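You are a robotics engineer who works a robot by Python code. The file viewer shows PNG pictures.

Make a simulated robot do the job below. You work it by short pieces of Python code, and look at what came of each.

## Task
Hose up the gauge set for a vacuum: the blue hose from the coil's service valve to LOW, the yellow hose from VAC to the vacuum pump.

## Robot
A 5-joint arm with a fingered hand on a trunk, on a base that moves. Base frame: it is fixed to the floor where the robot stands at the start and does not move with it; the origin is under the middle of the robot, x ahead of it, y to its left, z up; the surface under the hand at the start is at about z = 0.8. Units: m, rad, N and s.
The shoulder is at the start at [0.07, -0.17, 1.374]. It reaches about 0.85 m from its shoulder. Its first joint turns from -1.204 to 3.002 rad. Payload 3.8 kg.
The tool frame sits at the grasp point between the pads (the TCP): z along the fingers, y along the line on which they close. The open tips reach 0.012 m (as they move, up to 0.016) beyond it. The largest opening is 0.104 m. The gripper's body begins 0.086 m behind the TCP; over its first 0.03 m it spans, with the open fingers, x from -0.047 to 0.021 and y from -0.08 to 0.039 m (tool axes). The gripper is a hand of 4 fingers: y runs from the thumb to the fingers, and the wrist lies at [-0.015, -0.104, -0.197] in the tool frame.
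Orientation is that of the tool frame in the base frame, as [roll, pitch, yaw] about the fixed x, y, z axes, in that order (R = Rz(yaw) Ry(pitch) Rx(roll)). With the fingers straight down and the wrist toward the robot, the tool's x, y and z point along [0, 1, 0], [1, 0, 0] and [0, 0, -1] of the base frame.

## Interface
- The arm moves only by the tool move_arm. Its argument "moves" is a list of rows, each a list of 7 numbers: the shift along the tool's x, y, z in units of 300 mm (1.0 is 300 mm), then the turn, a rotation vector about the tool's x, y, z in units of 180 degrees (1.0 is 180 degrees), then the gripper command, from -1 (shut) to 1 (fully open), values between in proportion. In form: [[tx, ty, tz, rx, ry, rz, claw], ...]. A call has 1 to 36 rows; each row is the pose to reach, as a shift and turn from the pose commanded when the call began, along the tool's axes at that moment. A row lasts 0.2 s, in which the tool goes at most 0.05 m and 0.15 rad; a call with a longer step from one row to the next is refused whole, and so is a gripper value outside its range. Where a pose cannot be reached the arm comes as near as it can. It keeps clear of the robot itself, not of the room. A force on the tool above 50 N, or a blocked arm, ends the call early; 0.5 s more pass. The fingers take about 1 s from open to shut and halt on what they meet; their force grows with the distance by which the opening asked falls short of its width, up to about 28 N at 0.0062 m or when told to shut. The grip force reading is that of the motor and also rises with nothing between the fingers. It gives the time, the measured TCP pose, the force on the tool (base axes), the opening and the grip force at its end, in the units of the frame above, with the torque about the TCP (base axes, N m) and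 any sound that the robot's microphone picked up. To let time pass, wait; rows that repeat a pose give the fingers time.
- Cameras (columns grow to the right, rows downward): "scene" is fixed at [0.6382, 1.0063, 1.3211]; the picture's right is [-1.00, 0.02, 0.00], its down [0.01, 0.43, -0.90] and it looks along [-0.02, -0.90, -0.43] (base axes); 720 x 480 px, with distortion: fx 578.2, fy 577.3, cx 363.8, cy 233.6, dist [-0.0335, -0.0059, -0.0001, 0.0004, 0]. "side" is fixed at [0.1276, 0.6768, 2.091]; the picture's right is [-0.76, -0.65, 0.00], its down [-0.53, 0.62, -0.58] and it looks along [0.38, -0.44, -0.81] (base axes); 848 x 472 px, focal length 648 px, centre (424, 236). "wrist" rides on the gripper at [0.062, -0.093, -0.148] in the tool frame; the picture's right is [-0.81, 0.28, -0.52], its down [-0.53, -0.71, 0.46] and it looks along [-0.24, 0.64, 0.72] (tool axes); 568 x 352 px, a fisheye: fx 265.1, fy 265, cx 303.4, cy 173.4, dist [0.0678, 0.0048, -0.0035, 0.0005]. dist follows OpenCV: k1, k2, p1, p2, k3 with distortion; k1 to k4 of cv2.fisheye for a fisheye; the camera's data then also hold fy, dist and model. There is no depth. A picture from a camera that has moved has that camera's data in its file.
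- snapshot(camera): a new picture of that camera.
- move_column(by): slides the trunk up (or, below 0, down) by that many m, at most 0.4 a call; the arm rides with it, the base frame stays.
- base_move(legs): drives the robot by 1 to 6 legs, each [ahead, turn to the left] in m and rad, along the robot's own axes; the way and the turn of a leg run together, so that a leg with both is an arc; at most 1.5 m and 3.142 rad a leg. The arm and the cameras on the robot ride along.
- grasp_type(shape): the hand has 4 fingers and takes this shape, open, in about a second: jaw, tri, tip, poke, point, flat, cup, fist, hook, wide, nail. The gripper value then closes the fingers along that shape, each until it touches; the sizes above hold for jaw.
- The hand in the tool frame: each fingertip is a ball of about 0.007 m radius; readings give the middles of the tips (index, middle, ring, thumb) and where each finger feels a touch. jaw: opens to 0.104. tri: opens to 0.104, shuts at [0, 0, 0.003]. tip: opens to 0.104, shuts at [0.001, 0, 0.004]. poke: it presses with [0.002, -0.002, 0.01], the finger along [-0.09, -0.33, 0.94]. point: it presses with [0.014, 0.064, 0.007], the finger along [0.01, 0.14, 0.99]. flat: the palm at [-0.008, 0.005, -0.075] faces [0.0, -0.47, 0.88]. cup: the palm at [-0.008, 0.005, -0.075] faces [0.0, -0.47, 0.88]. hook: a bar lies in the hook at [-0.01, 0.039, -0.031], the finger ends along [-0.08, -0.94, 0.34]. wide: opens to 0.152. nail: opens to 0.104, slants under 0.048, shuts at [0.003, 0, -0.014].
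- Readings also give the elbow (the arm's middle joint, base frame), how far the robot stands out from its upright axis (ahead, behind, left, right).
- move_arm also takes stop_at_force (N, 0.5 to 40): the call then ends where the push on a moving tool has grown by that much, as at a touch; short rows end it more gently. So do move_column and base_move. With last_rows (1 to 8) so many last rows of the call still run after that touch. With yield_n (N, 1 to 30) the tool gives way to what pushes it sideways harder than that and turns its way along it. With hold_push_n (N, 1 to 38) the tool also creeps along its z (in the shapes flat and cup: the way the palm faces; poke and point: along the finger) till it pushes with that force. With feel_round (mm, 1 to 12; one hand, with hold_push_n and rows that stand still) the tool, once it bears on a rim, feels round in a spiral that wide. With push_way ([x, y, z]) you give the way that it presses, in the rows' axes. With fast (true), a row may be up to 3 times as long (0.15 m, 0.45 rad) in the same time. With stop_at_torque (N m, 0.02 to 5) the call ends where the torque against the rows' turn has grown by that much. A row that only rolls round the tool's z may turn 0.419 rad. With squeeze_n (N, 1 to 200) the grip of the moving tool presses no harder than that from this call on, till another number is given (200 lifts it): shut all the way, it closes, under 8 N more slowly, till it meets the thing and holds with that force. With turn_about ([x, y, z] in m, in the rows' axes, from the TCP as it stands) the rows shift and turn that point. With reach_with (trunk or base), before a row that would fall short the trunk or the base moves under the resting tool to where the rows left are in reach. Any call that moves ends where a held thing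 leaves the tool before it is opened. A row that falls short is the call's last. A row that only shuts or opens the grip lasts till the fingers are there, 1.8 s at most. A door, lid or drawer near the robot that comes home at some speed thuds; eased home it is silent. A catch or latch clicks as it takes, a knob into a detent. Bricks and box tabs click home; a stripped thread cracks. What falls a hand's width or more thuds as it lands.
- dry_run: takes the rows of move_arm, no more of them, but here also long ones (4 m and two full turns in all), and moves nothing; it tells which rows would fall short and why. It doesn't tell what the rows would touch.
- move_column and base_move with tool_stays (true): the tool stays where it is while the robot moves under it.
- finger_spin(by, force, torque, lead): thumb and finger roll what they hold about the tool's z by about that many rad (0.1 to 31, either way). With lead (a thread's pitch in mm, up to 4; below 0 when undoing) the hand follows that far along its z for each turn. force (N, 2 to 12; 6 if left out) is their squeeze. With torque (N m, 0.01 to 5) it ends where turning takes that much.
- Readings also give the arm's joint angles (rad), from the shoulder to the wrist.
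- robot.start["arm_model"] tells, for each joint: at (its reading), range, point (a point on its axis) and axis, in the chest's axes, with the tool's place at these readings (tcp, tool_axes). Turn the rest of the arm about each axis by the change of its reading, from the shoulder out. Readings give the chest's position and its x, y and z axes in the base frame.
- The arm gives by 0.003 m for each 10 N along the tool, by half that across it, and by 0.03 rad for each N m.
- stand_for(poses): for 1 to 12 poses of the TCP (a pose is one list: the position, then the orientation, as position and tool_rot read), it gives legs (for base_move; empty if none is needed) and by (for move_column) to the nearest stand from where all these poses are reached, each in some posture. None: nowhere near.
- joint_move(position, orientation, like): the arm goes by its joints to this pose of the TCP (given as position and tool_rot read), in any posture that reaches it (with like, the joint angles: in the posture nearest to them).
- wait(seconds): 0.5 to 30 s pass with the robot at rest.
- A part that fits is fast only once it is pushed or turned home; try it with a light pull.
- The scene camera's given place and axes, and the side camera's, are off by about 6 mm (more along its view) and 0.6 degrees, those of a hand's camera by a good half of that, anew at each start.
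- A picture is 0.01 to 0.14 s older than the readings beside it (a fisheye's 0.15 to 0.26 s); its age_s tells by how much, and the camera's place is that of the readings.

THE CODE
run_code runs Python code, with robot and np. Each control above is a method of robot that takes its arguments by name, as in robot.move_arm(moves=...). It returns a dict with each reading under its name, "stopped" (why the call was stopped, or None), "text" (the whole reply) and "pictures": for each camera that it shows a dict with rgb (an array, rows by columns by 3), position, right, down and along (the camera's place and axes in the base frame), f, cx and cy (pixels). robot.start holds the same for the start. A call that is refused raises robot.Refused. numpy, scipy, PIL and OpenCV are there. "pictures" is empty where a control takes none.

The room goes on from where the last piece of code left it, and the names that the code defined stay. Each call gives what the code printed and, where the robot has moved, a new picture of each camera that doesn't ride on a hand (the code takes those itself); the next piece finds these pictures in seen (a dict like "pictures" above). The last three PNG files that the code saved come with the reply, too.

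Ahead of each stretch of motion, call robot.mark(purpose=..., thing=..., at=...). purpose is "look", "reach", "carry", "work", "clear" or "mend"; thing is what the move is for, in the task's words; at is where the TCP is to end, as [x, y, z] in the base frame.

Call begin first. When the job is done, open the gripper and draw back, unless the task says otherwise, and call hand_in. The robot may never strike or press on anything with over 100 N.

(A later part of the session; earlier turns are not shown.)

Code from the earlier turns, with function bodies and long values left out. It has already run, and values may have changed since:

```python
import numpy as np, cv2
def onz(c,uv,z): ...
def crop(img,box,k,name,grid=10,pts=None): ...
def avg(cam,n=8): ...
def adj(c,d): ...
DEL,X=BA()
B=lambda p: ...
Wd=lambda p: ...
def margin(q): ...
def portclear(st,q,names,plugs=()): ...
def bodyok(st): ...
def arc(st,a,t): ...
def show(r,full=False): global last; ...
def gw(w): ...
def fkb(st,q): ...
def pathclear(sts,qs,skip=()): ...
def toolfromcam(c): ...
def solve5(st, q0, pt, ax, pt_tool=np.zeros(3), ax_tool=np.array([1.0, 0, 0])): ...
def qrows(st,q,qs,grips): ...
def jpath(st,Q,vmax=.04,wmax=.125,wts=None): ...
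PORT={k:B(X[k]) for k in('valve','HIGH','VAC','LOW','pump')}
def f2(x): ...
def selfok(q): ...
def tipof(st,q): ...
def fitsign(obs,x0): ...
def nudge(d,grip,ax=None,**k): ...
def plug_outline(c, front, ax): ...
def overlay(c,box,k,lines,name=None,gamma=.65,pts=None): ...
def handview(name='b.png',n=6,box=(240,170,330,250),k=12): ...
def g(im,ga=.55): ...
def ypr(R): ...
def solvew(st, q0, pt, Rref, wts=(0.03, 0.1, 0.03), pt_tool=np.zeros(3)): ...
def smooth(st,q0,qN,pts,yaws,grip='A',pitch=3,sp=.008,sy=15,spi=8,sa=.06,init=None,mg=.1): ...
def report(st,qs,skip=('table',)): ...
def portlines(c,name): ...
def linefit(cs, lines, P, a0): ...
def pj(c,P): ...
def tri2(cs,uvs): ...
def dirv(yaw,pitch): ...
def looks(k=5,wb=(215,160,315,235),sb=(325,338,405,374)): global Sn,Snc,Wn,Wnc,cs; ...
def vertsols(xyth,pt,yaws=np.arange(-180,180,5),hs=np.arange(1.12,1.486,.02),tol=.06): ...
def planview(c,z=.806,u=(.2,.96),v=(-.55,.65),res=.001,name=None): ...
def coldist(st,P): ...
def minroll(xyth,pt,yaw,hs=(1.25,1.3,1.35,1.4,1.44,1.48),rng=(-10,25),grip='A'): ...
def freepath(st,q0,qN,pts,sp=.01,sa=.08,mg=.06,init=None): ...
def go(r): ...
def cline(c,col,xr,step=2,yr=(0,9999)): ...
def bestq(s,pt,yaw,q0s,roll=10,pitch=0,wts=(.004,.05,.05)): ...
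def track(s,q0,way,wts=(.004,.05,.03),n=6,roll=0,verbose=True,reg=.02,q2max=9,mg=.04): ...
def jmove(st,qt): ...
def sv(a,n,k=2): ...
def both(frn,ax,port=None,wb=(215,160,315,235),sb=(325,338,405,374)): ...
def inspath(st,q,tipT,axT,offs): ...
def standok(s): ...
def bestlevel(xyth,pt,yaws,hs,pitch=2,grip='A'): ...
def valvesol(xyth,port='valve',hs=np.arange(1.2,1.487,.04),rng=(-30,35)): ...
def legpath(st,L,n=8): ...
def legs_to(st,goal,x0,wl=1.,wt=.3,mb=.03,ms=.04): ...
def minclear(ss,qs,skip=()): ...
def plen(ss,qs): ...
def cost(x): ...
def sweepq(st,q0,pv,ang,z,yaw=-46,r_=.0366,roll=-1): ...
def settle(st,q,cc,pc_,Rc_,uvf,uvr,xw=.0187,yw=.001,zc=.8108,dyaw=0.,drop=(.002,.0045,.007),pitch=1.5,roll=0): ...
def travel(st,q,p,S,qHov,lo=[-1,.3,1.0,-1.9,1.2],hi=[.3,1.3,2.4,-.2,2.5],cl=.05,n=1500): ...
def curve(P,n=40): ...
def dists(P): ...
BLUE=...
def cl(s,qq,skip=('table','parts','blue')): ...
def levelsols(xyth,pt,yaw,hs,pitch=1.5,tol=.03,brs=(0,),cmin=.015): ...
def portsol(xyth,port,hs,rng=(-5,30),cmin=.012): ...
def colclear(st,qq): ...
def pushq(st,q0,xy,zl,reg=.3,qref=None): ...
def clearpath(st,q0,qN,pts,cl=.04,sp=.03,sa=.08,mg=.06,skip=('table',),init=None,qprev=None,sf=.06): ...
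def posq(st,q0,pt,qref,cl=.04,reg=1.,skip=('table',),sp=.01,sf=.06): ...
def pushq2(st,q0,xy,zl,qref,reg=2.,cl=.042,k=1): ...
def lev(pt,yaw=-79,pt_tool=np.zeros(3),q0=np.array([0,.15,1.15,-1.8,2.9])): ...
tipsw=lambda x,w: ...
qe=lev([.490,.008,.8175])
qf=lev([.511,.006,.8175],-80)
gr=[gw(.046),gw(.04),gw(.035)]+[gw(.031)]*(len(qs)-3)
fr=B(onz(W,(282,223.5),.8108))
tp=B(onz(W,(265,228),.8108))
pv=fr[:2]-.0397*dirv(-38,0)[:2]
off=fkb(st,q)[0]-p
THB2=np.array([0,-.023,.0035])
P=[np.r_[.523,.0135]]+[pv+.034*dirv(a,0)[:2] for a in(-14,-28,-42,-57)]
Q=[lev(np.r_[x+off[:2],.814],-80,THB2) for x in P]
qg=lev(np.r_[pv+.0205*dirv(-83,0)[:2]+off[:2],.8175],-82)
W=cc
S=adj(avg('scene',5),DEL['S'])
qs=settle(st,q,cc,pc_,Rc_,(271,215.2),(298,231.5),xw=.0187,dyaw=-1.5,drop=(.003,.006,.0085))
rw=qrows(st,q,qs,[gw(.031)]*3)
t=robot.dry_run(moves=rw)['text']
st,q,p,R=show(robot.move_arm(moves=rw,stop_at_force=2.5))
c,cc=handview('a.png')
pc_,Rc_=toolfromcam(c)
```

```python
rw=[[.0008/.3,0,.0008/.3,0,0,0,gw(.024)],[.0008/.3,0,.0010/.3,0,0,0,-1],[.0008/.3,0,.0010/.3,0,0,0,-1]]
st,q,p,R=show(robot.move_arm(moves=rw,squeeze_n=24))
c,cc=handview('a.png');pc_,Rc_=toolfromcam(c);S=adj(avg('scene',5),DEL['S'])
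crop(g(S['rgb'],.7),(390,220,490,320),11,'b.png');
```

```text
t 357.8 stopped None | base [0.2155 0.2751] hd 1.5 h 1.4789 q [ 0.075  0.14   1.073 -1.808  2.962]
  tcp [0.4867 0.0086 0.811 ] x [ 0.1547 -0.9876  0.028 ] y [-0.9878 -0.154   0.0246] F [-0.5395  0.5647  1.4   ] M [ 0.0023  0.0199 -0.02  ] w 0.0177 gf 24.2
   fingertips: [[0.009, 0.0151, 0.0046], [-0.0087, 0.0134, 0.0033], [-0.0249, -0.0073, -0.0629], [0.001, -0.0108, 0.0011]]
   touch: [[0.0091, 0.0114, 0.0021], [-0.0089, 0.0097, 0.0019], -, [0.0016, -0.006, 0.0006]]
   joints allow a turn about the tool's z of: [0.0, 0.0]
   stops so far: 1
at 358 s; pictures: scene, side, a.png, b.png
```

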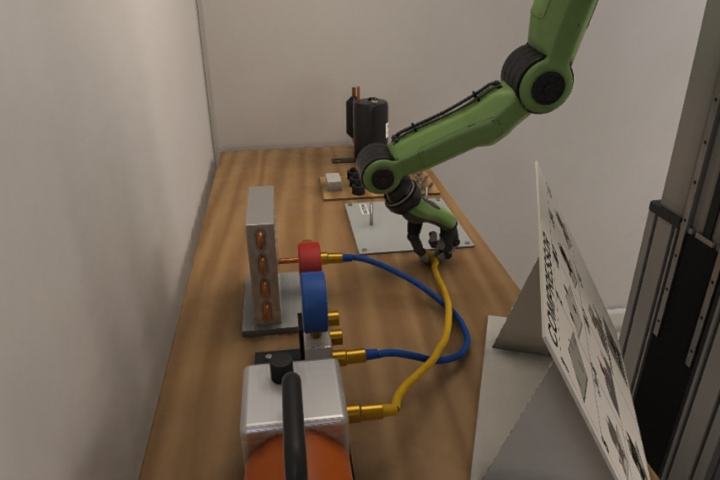

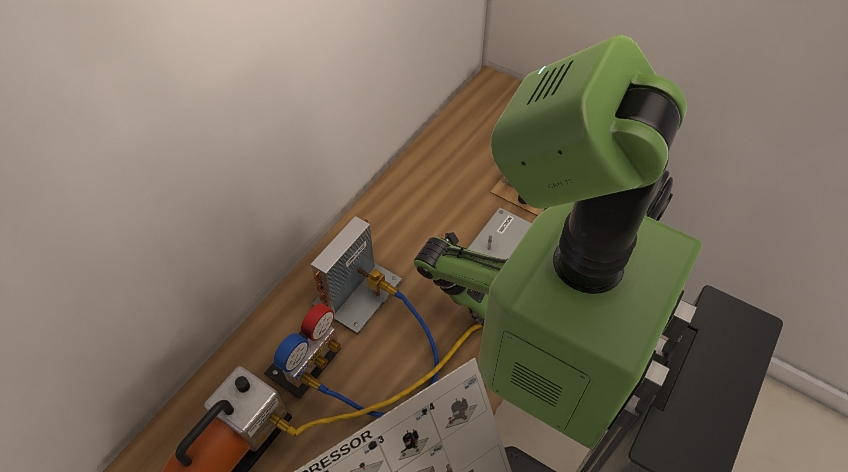

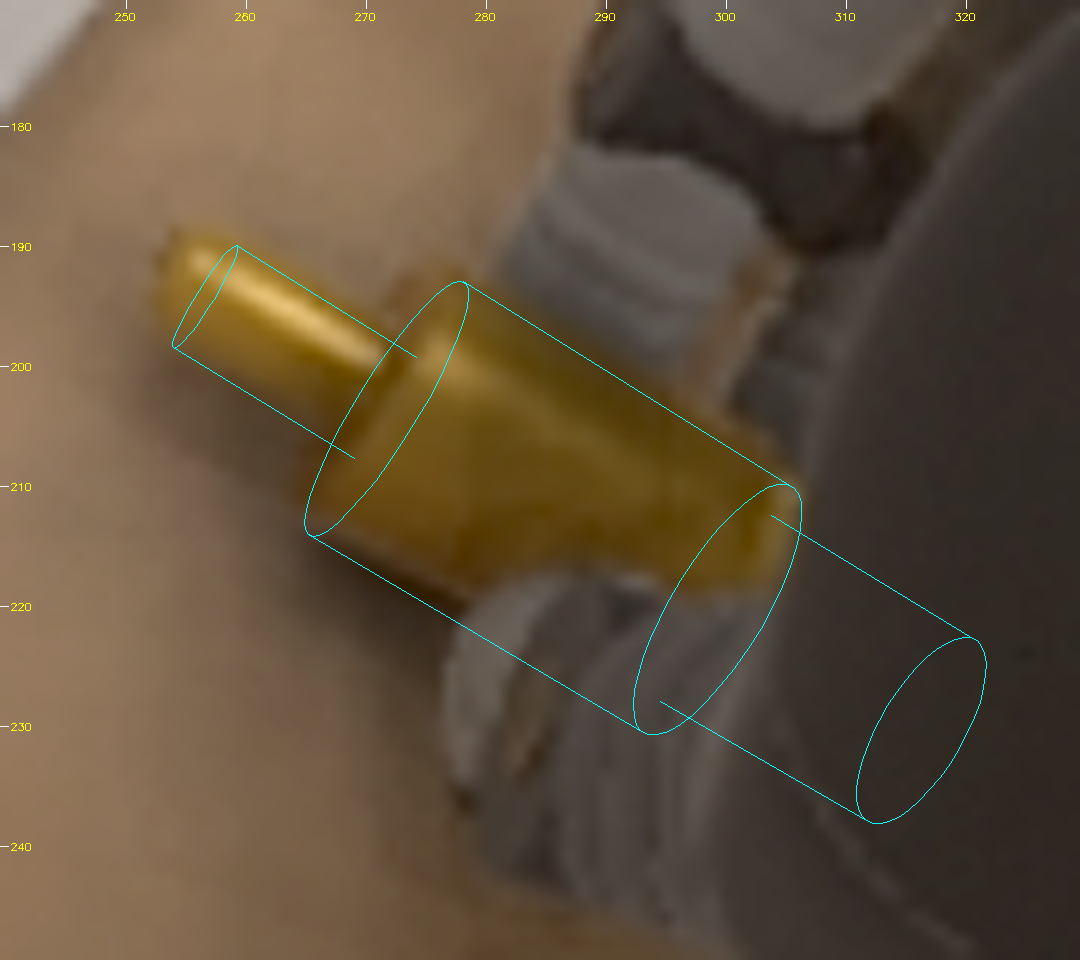

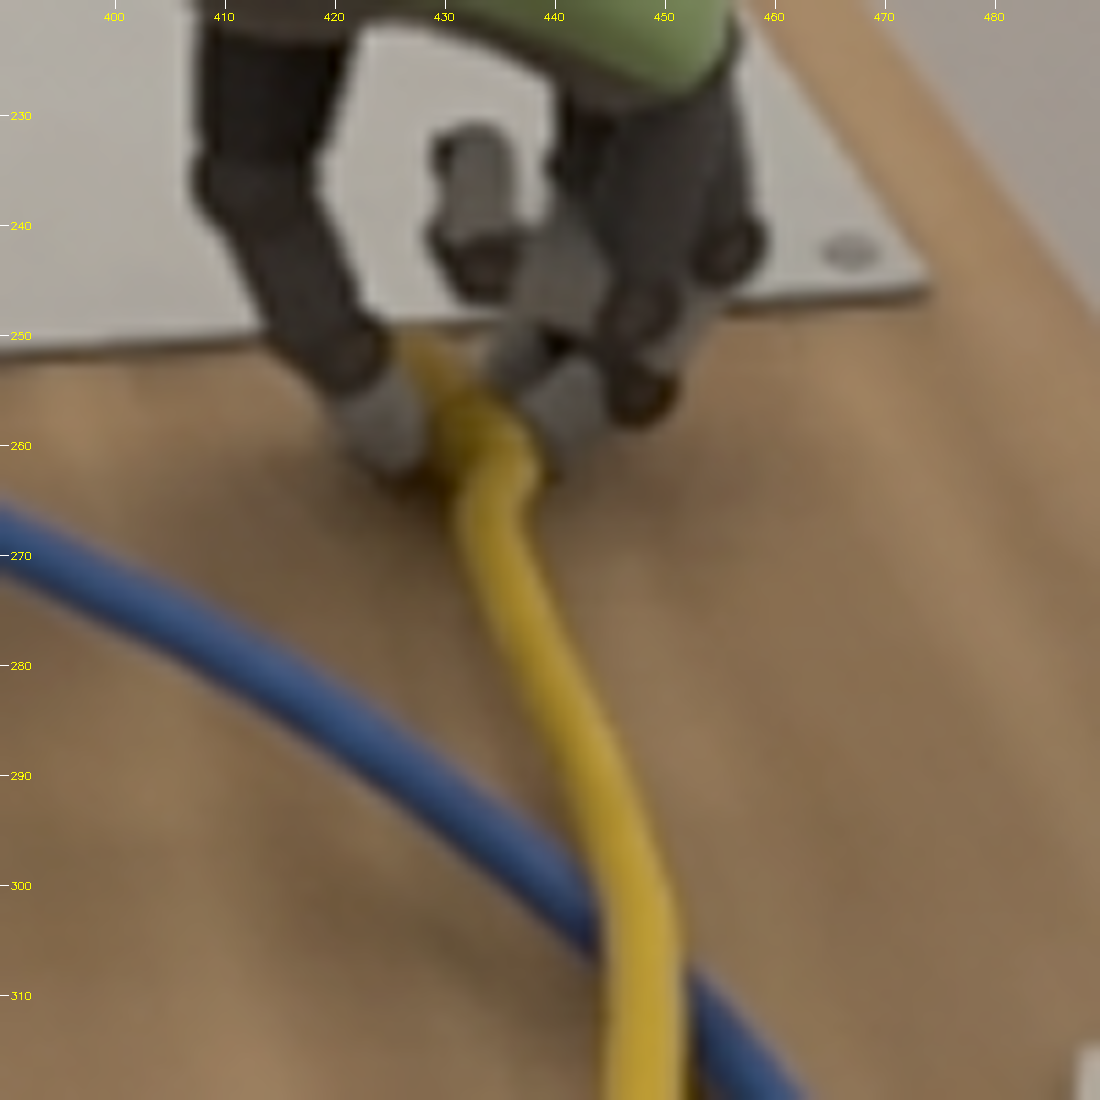

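```python
BL2=BLUE
way=[(.489,.012,.83,-79,2),(.503,.014,.87,-73,2),(.522,.010,.915,-64,2),(.535,.005,.95,-56,2)]
Q=track(st,q,way,n=4,verbose=True,mg=.05)
qL=Q[-1]
for d in range(0,55,6):
    s2=arc(st,0,np.radians(d));p1,R1=fkb(s2,qL);print(d,p1.round(3),ypr(R1).round(0),pathclear([s2],[qL]),round(coldist(s2,(.265,.269)),3),round(bodyok(s2),3))
```

```text
[ 0.04  0.14  1.16 -1.84  2.95] [0.488 0.01  0.82 ] [-80.   2.   0.] self 0.28 {'parts': 0.053}
[-0.    0.14  1.26 -1.86  2.95] [0.489 0.012 0.83 ] [-79.   2.  -2.] self 0.28 {'parts': 0.055}
[-0.05  0.15  1.42 -1.9   2.91] [0.496 0.013 0.85 ] [-77.   2.  -5.] self 0.29 {'parts': 0.056}
[-0.1   0.16  1.55 -1.92  2.86] [0.503 0.014 0.87 ] [-73.   2.  -9.] self 0.30 {'parts': 0.058}
[-0.12  0.18  1.67 -1.95  2.79] [0.513 0.012 0.892] [-69.   2. -12.] self 0.32 {'parts': 0.06}
[-0.15  0.2   1.78 -1.96  2.71] [0.522 0.01  0.915] [-64.   3. -15.] self 0.34 {'parts': 0.068}
[-0.17  0.22  1.87 -1.96  2.64] [0.529 0.008 0.932] [-59.   4. -18.] self 0.36 {'parts': 0.077}
[-0.19  0.24  1.94 -1.96  2.57] [0.535 0.005 0.95 ] [-54.   5. -19.] self 0.38 {}
0 [0.535 0.005 0.95 ] [-54.   5. -19.] {} 0.094 0.177
6 [0.561 0.04  0.95 ] [-48.   5. -19.] {} 0.093 0.165
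12 [0.584 0.077 0.95 ] [-42.   5. -19.] {'blue': 0.077} 0.092 0.153
18 [0.603 0.117 0.95 ] [-36.   5. -19.] {'blue': 0.063} 0.09 0.14
24 [0.617 0.158 0.95 ] [-30.   5. -19.] {'blue': 0.071} 0.087 0.128
30 [0.627 0.201 0.95 ] [-24.   5. -19.] {'sign': 0.072, 'gauge': 0.066} 0.084 0.116
36 [0.633 0.244 0.95 ] [-18.   5. -19.] {'sign': 0.063, 'gauge': 0.061} 0.081 0.104
42 [0.634 0.288 0.95 ] [-12.   5. -19.] {'sign': 0.054, 'gauge': 0.061} 0.077 0.093
48 [0.63  0.332 0.95 ] [ -6.   5. -19.] {'sign': 0.047, 'gauge': 0.063, 'blue': 0.066} 0.073 0.082
54 [0.622 0.375 0.95 ] [  0.   5. -19.] {'sign': 0.041, 'gauge': 0.068, 'pump': 0.079, 'blue': 0.057} 0.068 0.071
at 358 s; pictures: none, as the robot has not moved
```

```python
qs=jpath(st,[q]+Q[1::2],vmax=.015,wmax=.06);print(len(qs),min(margin(x) for x in qs))
rw=qrows(st,q,qs,[-1]*len(qs));t=robot.dry_run(moves=rw)['text'];print(t);assert 'every row' in t
robot.mark(purpose='carry',thing='yellow hose (plug to VAC)',at=[float(x) for x in Wd(PORT['VAC']-[.045,0,0])])
st,q,p,R=show(robot.move_arm(moves=rw))
c,cc=handview('a.png');pc_,Rc_=toolfromcam(c);S=adj(avg('scene',5),DEL['S'])
crop(g(S['rgb'],.7),(300,130,560,460),4,'b.png');
```

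```text
13 0.04634965576228911
every row is in reach
fingertips at the last pose, as now bent (base frame): [[0.528, 0.049, 0.943], [0.516, 0.062, 0.942], [0.5, 0.077, 1.01], [0.539, 0.071, 0.953]]
t 360.9 stopped None | base [0.2161 0.2748] hd 1.5 h 1.4788 q [-0.192  0.239  1.941 -1.958  2.566]
  tcp [0.5345 0.0047 0.9515] x [ 0.5915 -0.8022  0.0819] y [-0.7424 -0.5814 -0.3329] F [ 0.4314  0.2528 -0.9   ] M [0.0011 0.0099 0.    ] w 0.017 gf 23.6
   fingertips: [[0.0095, 0.014, 0.0025], [-0.0082, 0.0142, 0.0036], [-0.0248, -0.0042, -0.0671], [0.001, -0.0108, 0.0011]]
   touch: [[0.0085, 0.0113, 0.0031], [-0.0083, 0.0101, 0.0023], -, [0.0009, -0.006, 0.0008]]
   joints allow a turn about the tool's z of: [0.0, 0.0]
   stops so far: 1
at 361 s; pictures: scene, side, a.png, b.png
```

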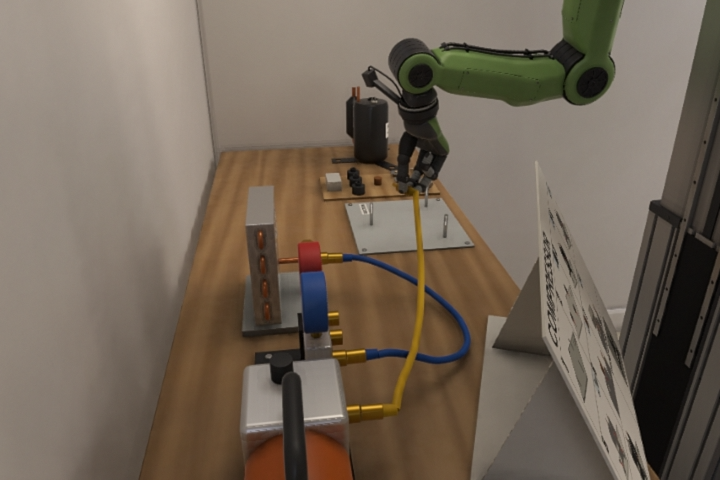

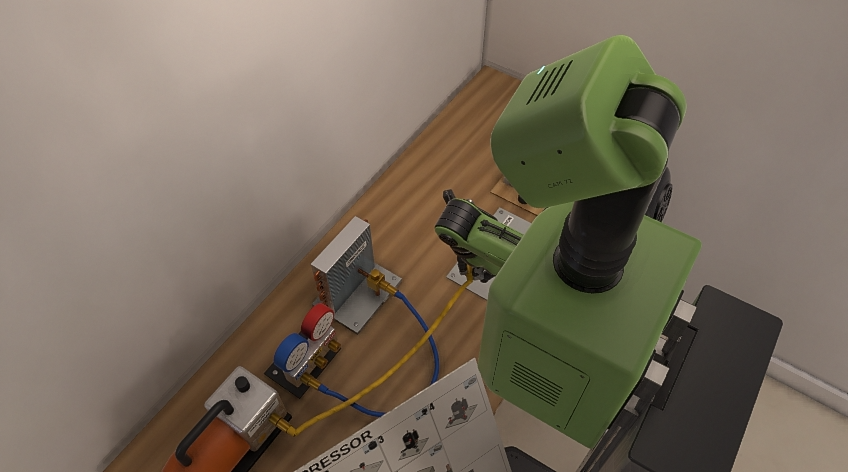

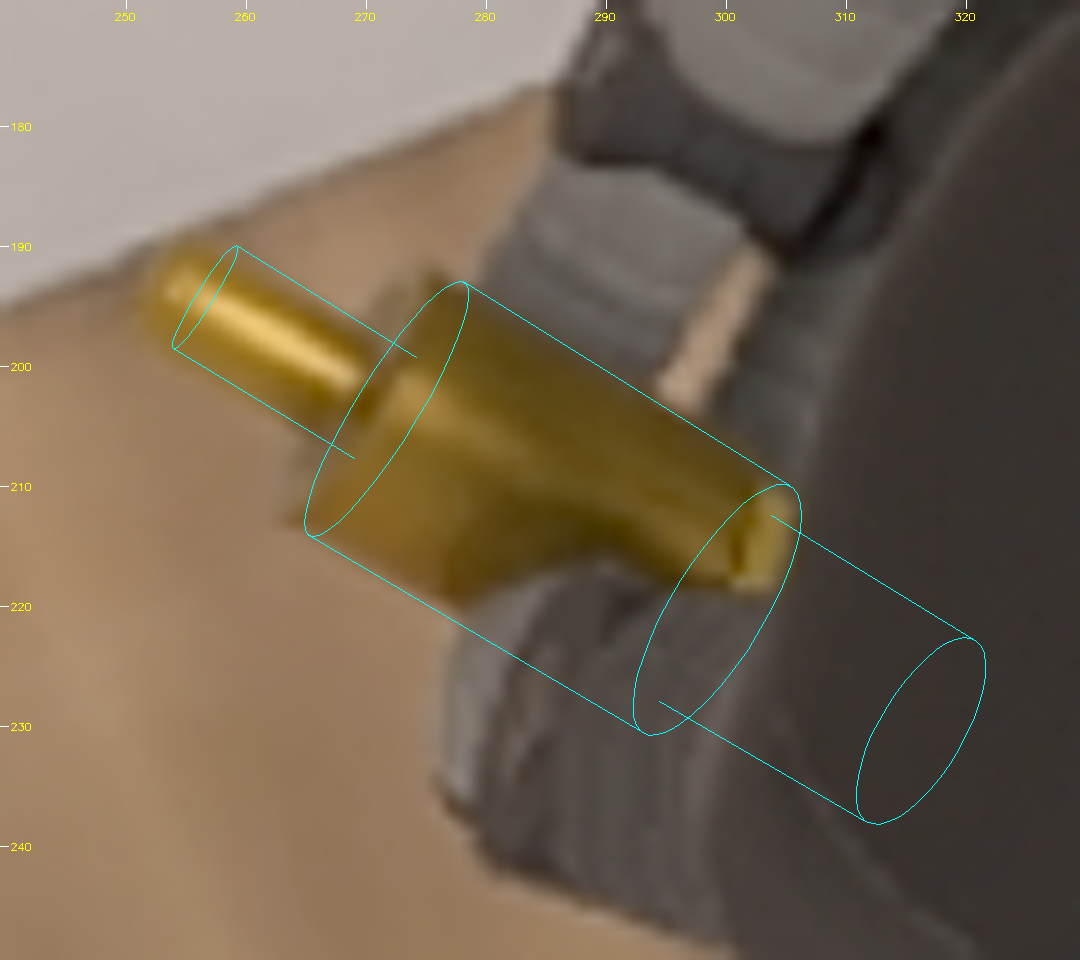

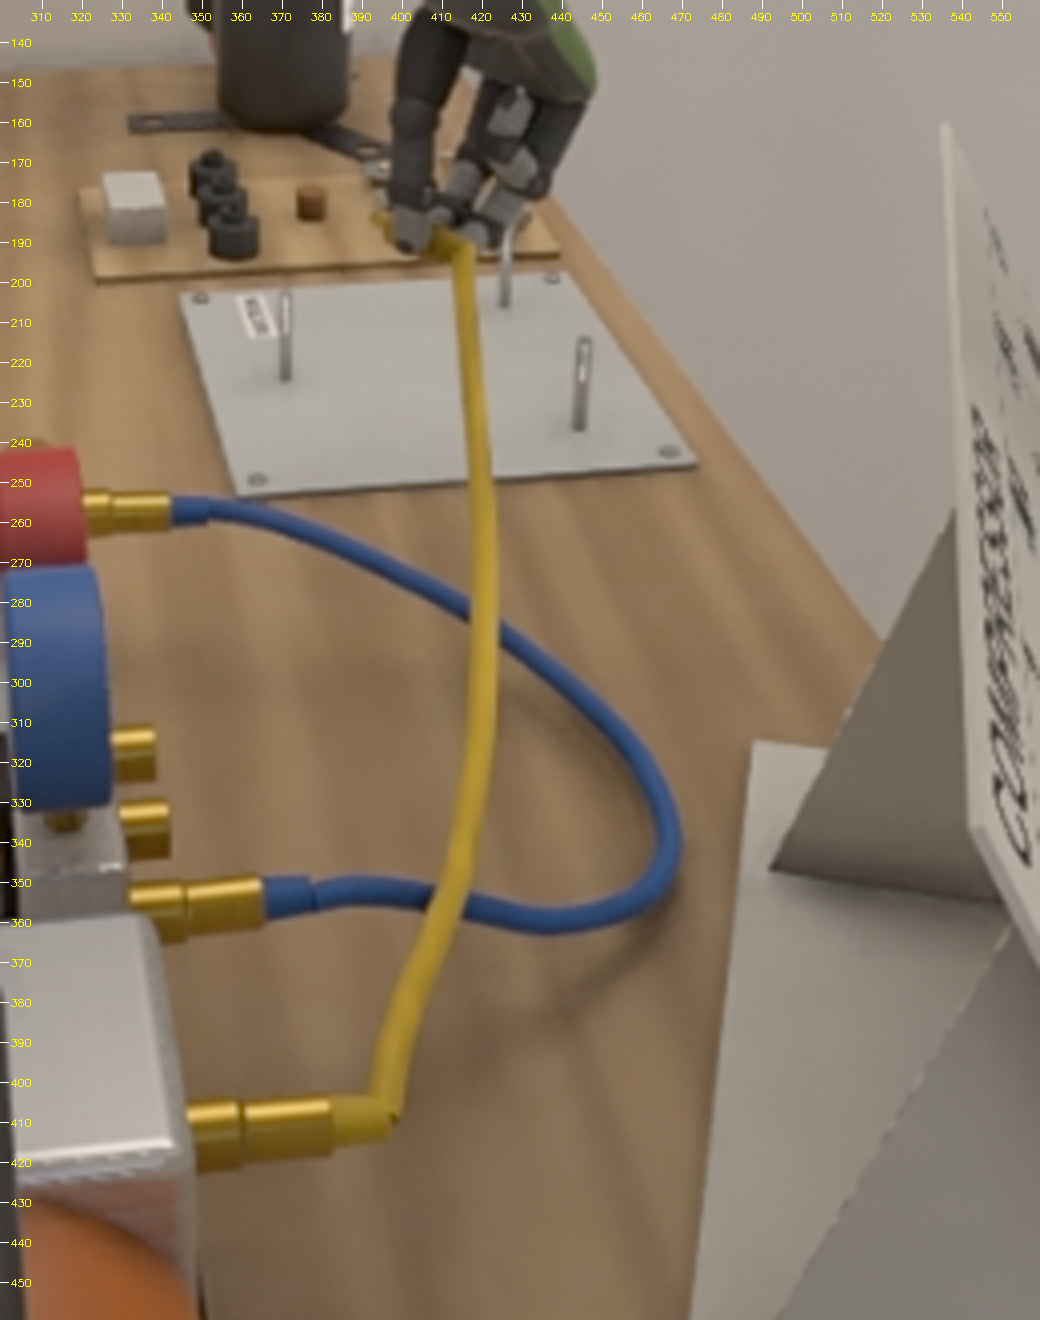

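```python
st,q,p,R=show(robot.base_move(legs=[[0.,float(np.radians(27))]],stop_at_force=6))
S=adj(avg('scene',4),DEL['S']);crop(g(S['rgb'],.7),(300,170,560,460),4,'b.png');
```

```text
t 365.0 stopped None | base [0.216  0.2746] hd 28.2 h 1.4788 q [-0.192  0.239  1.941 -1.958  2.566]
  tcp [0.623  0.1758 0.9504] x [ 0.8878 -0.4526  0.0829] y [-0.4036 -0.8526 -0.332 ] F [-0.278  -0.6729  0.4   ] M [-0.0023 -0.0199  0.01  ] w 0.0156 gf 23.8
   fingertips: [[0.0064, 0.0157, 0.0043], [-0.0083, 0.0143, 0.0025], [-0.0248, -0.0042, -0.0671], [0.001, -0.0108, 0.0011]]
   touch: [[0.0072, 0.0111, 0.0036], [-0.0088, 0.0093, 0.0026], -, [0.001, -0.006, 0.0027]]
   stops so far: 1
at 365 s; pictures: scene, side, b.png
```

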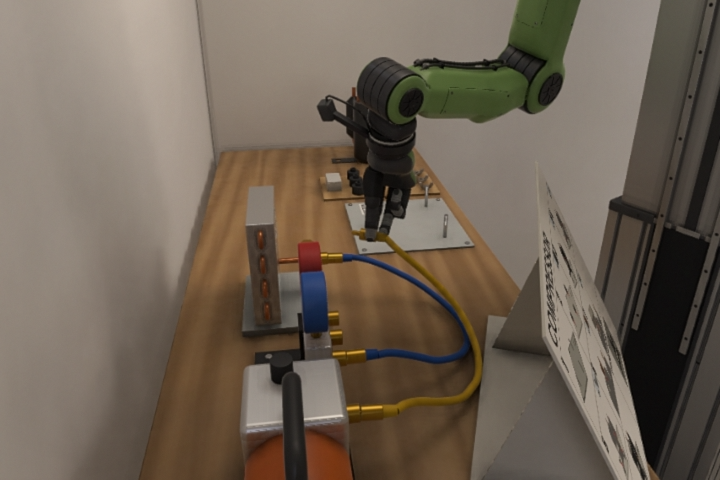

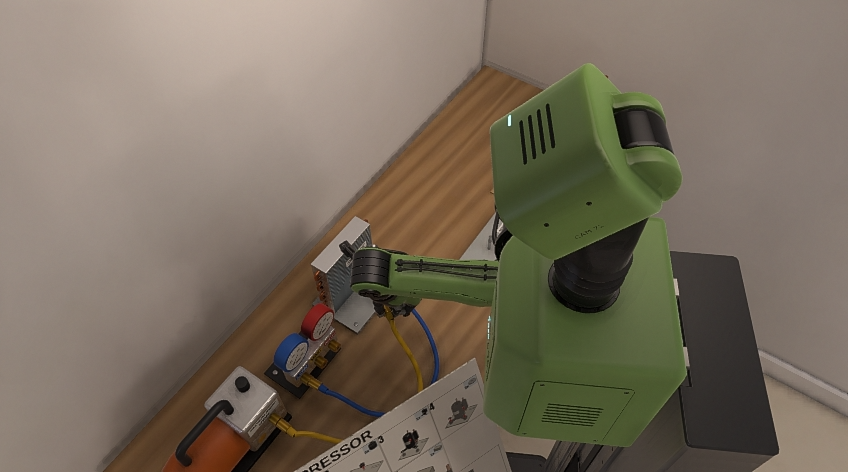

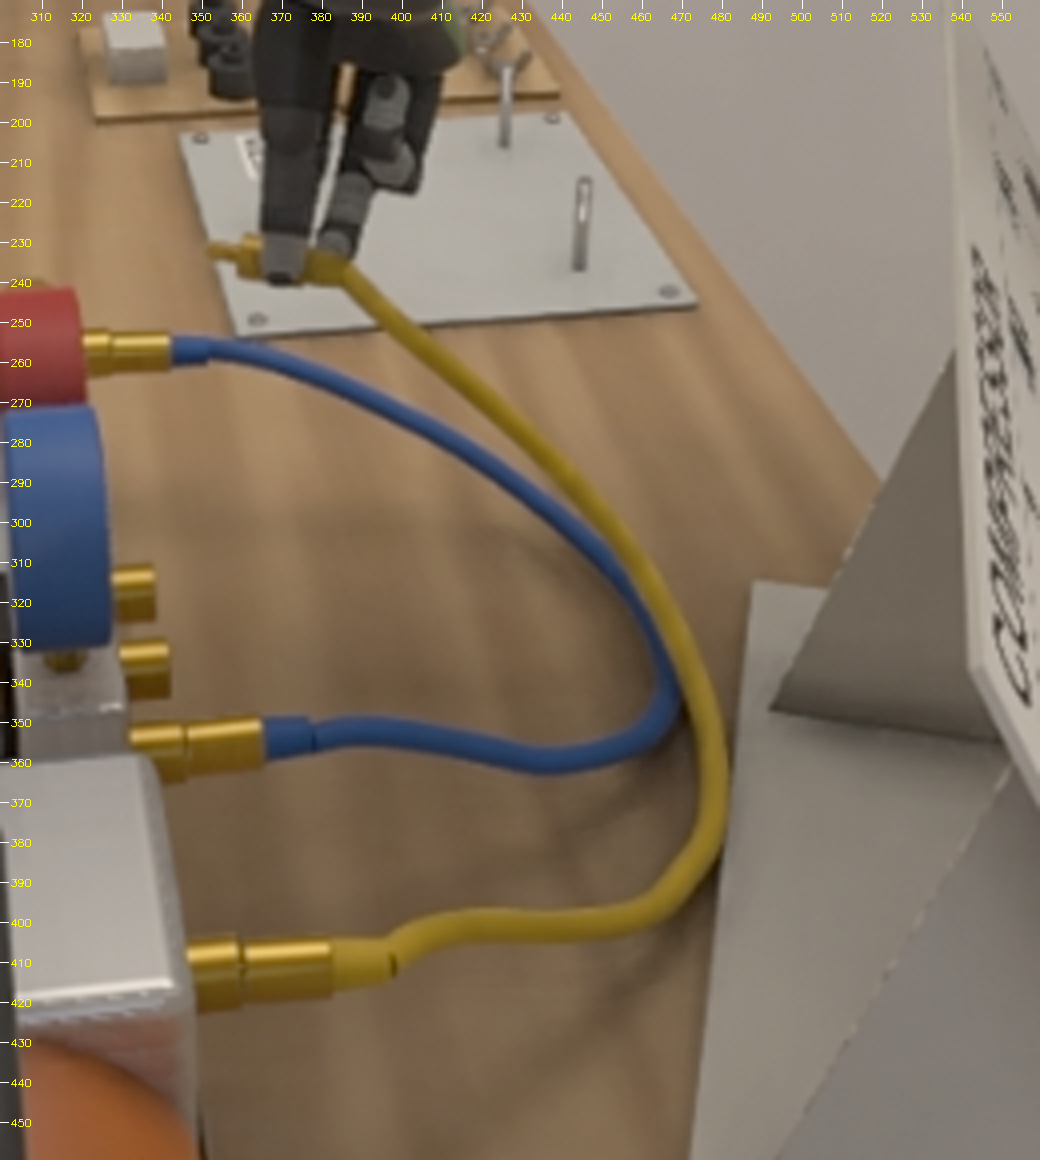

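```python
c,cc=handview('a.png');pc_,Rc_=toolfromcam(c)
for th2 in(46,49,52,55,58):
  for pit in(0,-6):
    s2=(st[0],st[1],np.radians(th2),st[3])
    x=solve5(s2,np.array([0,.3,1.4,-1.6,2.3]),PORT['VAC']-[.018,0,0],dirv(0,pit));p1,R1=fkb(s2,x)
    print('VAC',th2,pit,x.round(2),ypr(R1).round(0),pathclear([s2],[x],skip=('table',)),round(portclear(s2,x,['HIGH','LOW'],['LOW']),4),'carry tcp',fkb(s2,q)[0].round(3),pathclear([s2],[q]))
```

```text
VAC 46 0 [-0.06  0.24  1.52 -1.71  2.36] [ -0.  -0. -17.] {'sign': 0.048, 'gauge': 0.017, 'blue': 0.01} 0.0046 carry tcp [0.632 0.306 0.95 ] {'sign': 0.05, 'gauge': 0.062, 'blue': 0.073}
VAC 46 -6 [ 0.03  0.24  1.41 -1.81  2.3 ] [ -0.  -6. -13.] {'sign': 0.053, 'gauge': 0.006, 'pump': 0.077, 'blue': 0.009} 0.0049 carry tcp [0.632 0.306 0.95 ] {'sign': 0.05, 'gauge': 0.062, 'blue': 0.073}
VAC 49 0 [-0.07  0.27  1.51 -1.75  2.4 ] [ -0.   0. -14.] {'sign': 0.053, 'gauge': 0.016, 'pump': 0.08, 'blue': 0.009} 0.0058 carry tcp [0.63  0.328 0.95 ] {'sign': 0.047, 'gauge': 0.063, 'blue': 0.067}
VAC 49 -6 [ 0.01  0.26  1.4  -1.84  2.34] [-0. -6. -9.] {'sign': 0.059, 'gauge': 0.006, 'pump': 0.074, 'blue': 0.009} 0.0058 carry tcp [0.63  0.328 0.95 ] {'sign': 0.047, 'gauge': 0.063, 'blue': 0.067}
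VAC 52 0 [-0.08  0.29  1.5  -1.78  2.45] [  0.   0. -10.] {'sign': 0.059, 'gauge': 0.016, 'pump': 0.076, 'blue': 0.009} 0.0062 carry tcp [0.627 0.35  0.95 ] {'sign': 0.044, 'gauge': 0.065, 'blue': 0.059}
VAC 52 -6 [ 0.01  0.29  1.38 -1.87  2.38] [ 0. -6. -6.] {'sign': 0.064, 'gauge': 0.005, 'pump': 0.068, 'blue': 0.009} 0.0063 carry tcp [0.627 0.35  0.95 ] {'sign': 0.044, 'gauge': 0.065, 'blue': 0.059}
VAC 55 0 [-0.09  0.32  1.48 -1.82  2.49] [ 0. -0. -6.] {'sign': 0.065, 'gauge': 0.016, 'pump': 0.073, 'blue': 0.009} 0.0064 carry tcp [0.622 0.371 0.95 ] {'sign': 0.041, 'gauge': 0.068, 'pump': 0.079, 'blue': 0.056}
VAC 55 -6 [-0.    0.31  1.36 -1.9   2.41] [ 0. -6. -2.] {'sign': 0.069, 'gauge': 0.005, 'pump': 0.056, 'blue': 0.008} 0.006 carry tcp [0.622 0.371 0.95 ] {'sign': 0.041, 'gauge': 0.068, 'pump': 0.079, 'blue': 0.056}
VAC 58 0 [-0.09  0.34  1.45 -1.86  2.53] [ 0. -0. -2.] {'sign': 0.071, 'gauge': 0.016, 'pump': 0.062, 'blue': 0.008} 0.0062 carry tcp [0.617 0.392 0.95 ] {'sign': 0.04, 'gauge': 0.072, 'pump': 0.078, 'blue': 0.06}
VAC 58 -6 [-0.01  0.33  1.32 -1.93  2.44] [ 0. -6.  2.] {'sign': 0.073, 'gauge': 0.005, 'pump': 0.043, 'blue': 0.007} 0.0049 carry tcp [0.617 0.392 0.95 ] {'sign': 0.04, 'gauge': 0.072, 'pump': 0.078, 'blue': 0.06}
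at 365 s; pictures: a.png
```

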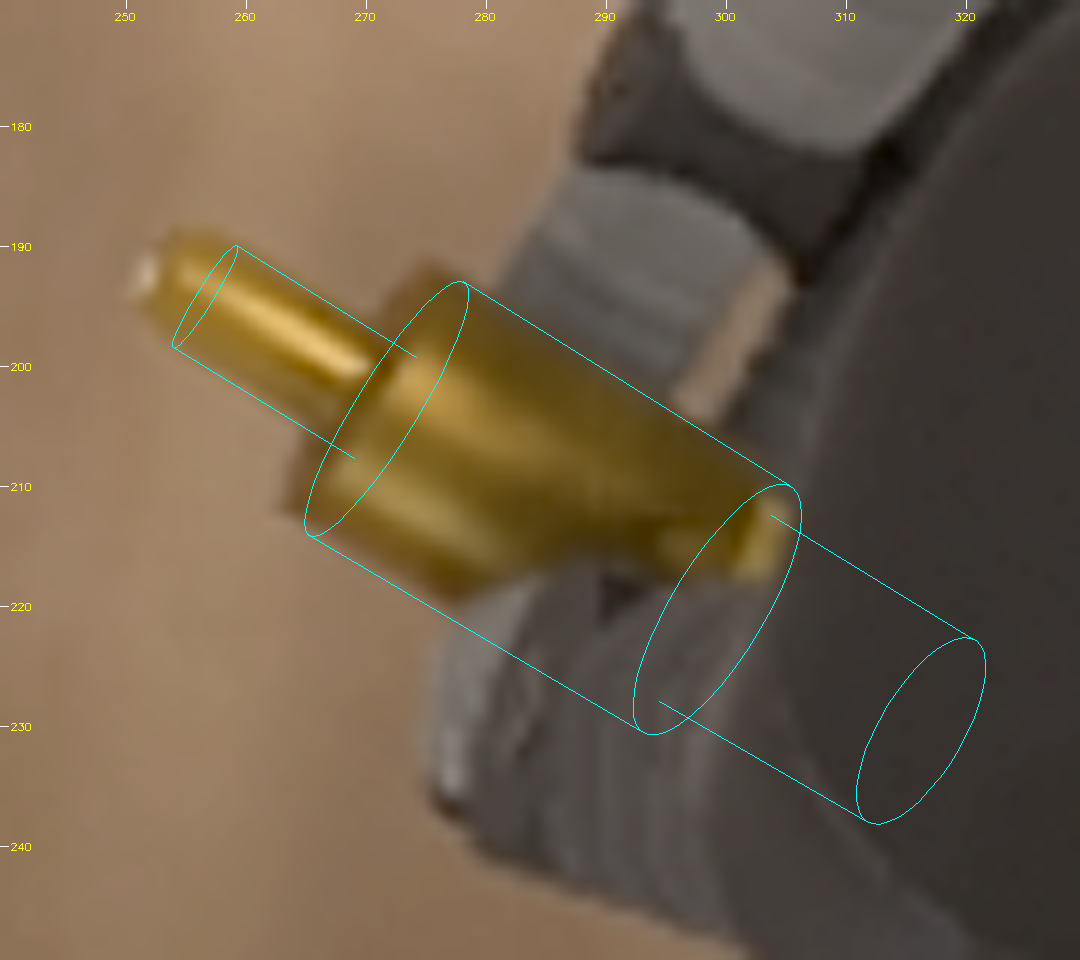

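```python
st,q,p,R=show(robot.base_move(legs=[[0.,float(np.radians(21.3))]],stop_at_force=6))
S=adj(avg('scene',4),DEL['S']);crop(g(S['rgb'],.7),(300,170,560,480),4,'b.png');c,cc=handview('a.png')
```

```text
t 368.6 stopped None | base [0.216  0.2746] hd 49.6 h 1.4788 q [-0.192  0.239  1.941 -1.96   2.566]
  tcp [0.6305 0.3325 0.9509] x [ 0.9922 -0.096   0.0799] y [-0.0644 -0.9414 -0.3311] F [ 0.659  -1.2828  0.9   ] M [-0.0165  0.0321  0.01  ] w 0.0155 gf 23.9
   fingertips: [[0.0087, 0.0146, 0.0036], [-0.0083, 0.0143, 0.0025], [-0.0248, -0.0042, -0.0671], [0.001, -0.0108, 0.0011]]
   touch: [[0.009, 0.0104, 0.0036], [-0.0095, 0.0105, 0.002], -, [0.0013, -0.006, 0.0023]]
   stops so far: 1
at 369 s; pictures: scene, side, b.png, a.png
```

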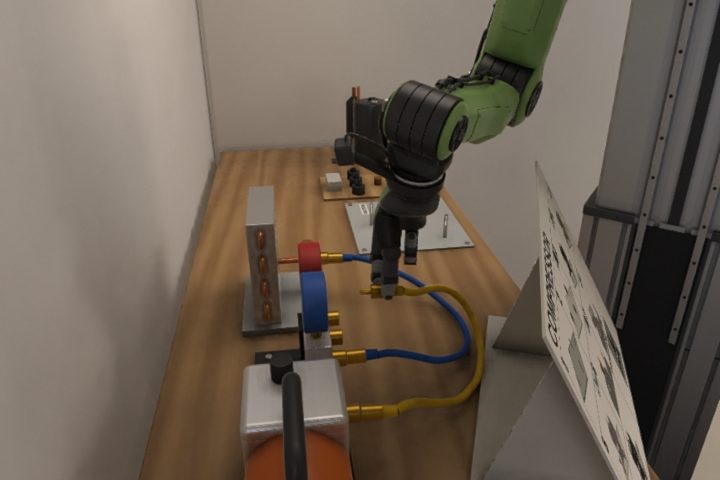

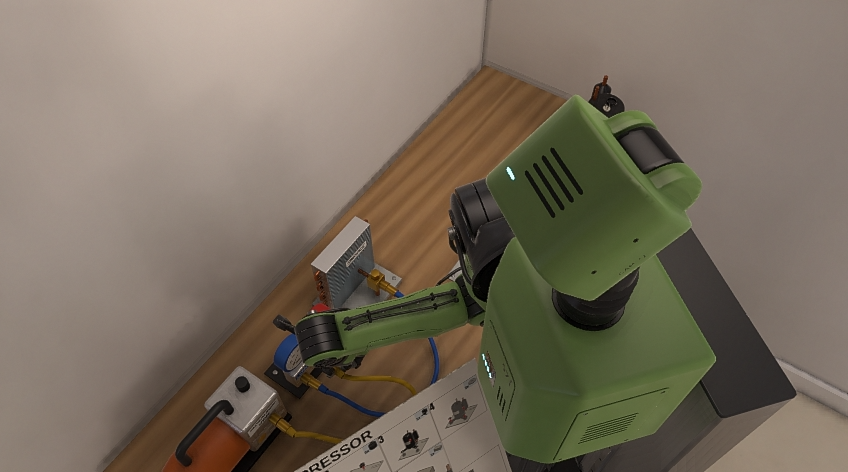

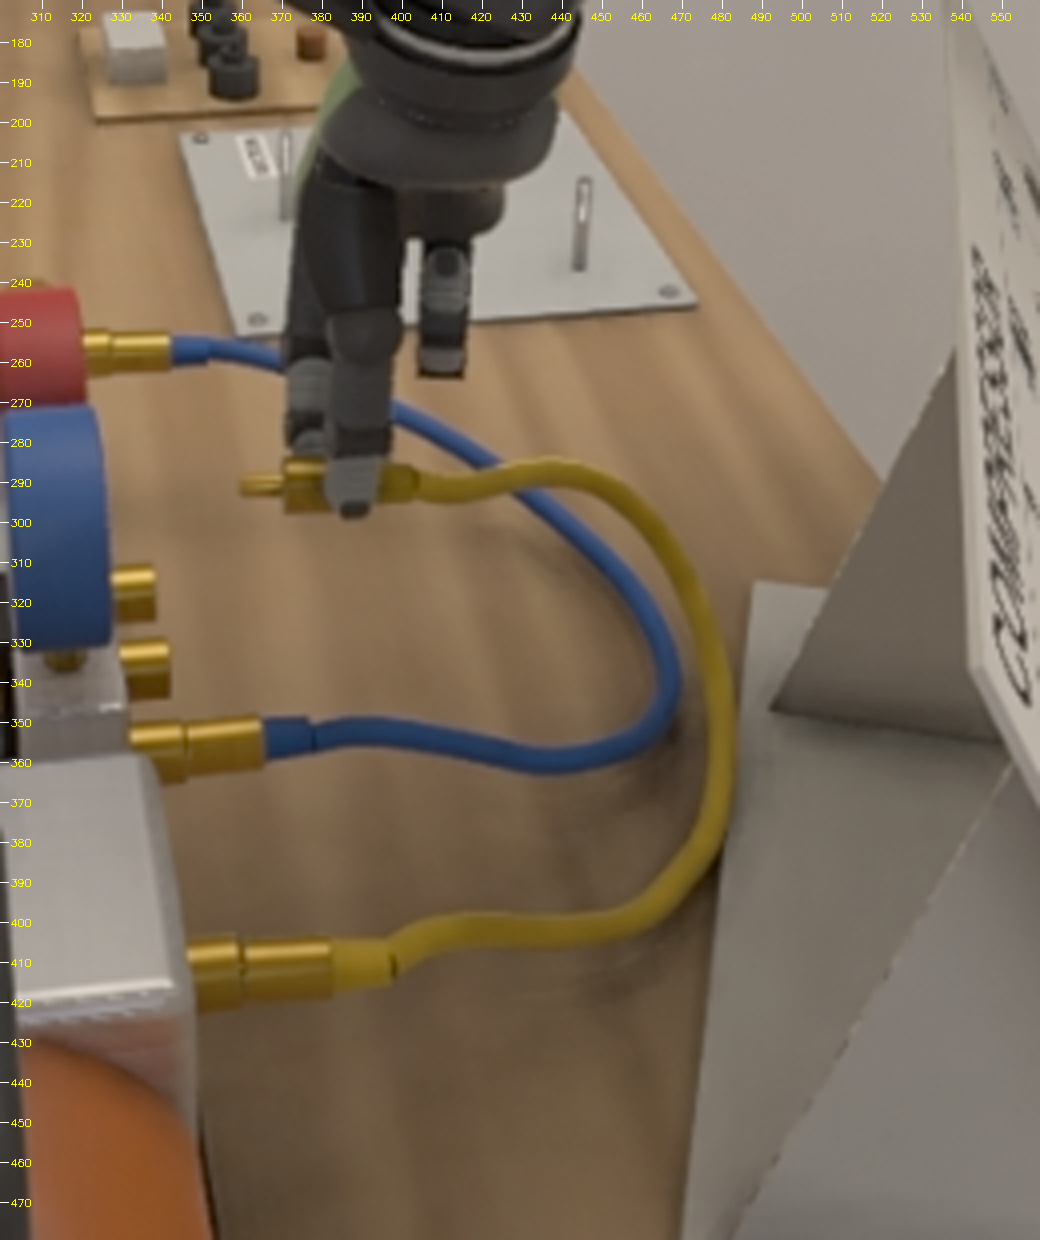

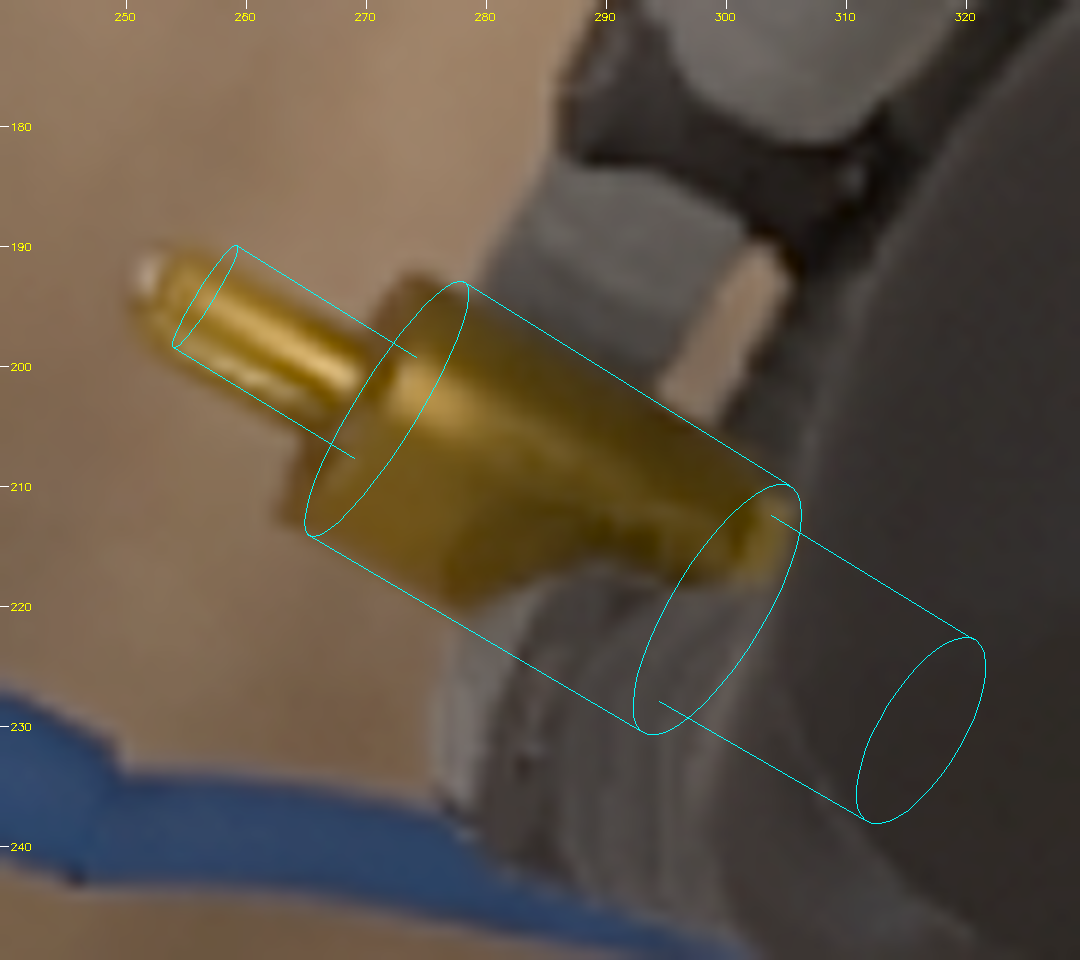

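```python
tipT=np.array([.0342,.001,.002]);axT=np.array([1.,0,0])
tg=PORT['VAC']-[.011,0,0]
qV=solve5(st,np.array([-0.07,0.27,1.51,-1.75,2.4]),tg,dirv(0,1),tipT,axT)
qm=solve5(st,(q+qV)/2,tg+[-.006,.004,.04],dirv(-2,2.5),tipT,axT)
qs=jpath(st,[q,qm,qV],vmax=.016,wmax=.06);report(st,qs);print([round(portclear(st,x,['HIGH','LOW'],['LOW']),3) for x in qs])
rw=qrows(st,q,qs,[-1]*len(qs));t=robot.dry_run(moves=rw)['text'];assert 'every row' in t
st,q,p,R=show(robot.move_arm(moves=rw))
looks(5,wb=(205,155,305,235),sb=(325,315,405,365))
```

```text
[-0.19  0.24  1.92 -1.95  2.56] [0.63  0.33  0.945] [ -5.   4. -19.] self 0.38 {'sign': 0.047, 'gauge': 0.063, 'blue': 0.063}
[-0.19  0.25  1.89 -1.92  2.54] [0.631 0.324 0.935] [ -4.   4. -18.] self 0.39 {'sign': 0.047, 'gauge': 0.06, 'blue': 0.055}
[-0.19  0.25  1.84 -1.89  2.52] [0.633 0.319 0.923] [ -3.   3. -17.] self 0.39 {'sign': 0.048, 'gauge': 0.056, 'blue': 0.044}
[-0.19  0.25  1.79 -1.86  2.5 ] [0.634 0.314 0.911] [ -2.   3. -16.] self 0.39 {'sign': 0.048, 'gauge': 0.054, 'blue': 0.033}
[-0.19  0.26  1.74 -1.82  2.48] [0.636 0.31  0.899] [ -1.   2. -16.] self 0.40 {'sign': 0.047, 'gauge': 0.051, 'blue': 0.023}
[-0.18  0.25  1.69 -1.78  2.46] [0.638 0.309 0.886] [ -1.   1. -16.] self 0.39 {'sign': 0.046, 'gauge': 0.048, 'blue': 0.014}
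[-0.17  0.25  1.64 -1.75  2.45] [0.64  0.308 0.875] [ -0.   1. -16.] self 0.39 {'sign': 0.045, 'gauge': 0.045, 'blue': 0.009}
[-0.16  0.25  1.62 -1.73  2.45] [0.64  0.308 0.871] [ -0.   1. -16.] self 0.39 {'sign': 0.044, 'gauge': 0.044, 'blue': 0.008}
[0.064, 0.055, 0.043, 0.033, 0.022, 0.013, 0.008, 0.007]
t 370.4 stopped None | base [0.216  0.2742] hd 49.5 h 1.4797 q [-0.159  0.25   1.62  -1.733  2.449]
  tcp [0.6421 0.3087 0.8712] x [ 0.9998 -0.0054  0.017 ] y [-0.0006 -0.962  -0.273 ] F [ 2.3619 -0.4704  0.5   ] M [-0.0176  0.0221  0.03  ] w 0.0154 gf 23.5
   fingertips: [[0.0087, 0.0146, 0.0036], [-0.0083, 0.0143, 0.0025], [-0.0248, -0.0042, -0.0671], [0.001, -0.0108, 0.0011]]
   touch: [[0.0084, 0.011, 0.0027], [-0.0092, 0.0101, 0.0021], -, [0.0014, -0.0063, 0.0015]]
   joints allow a turn about the tool's z of: [0.0, 0.0]
   stops so far: 1
at 370 s; pictures: scene, side, a.png, b.png
```

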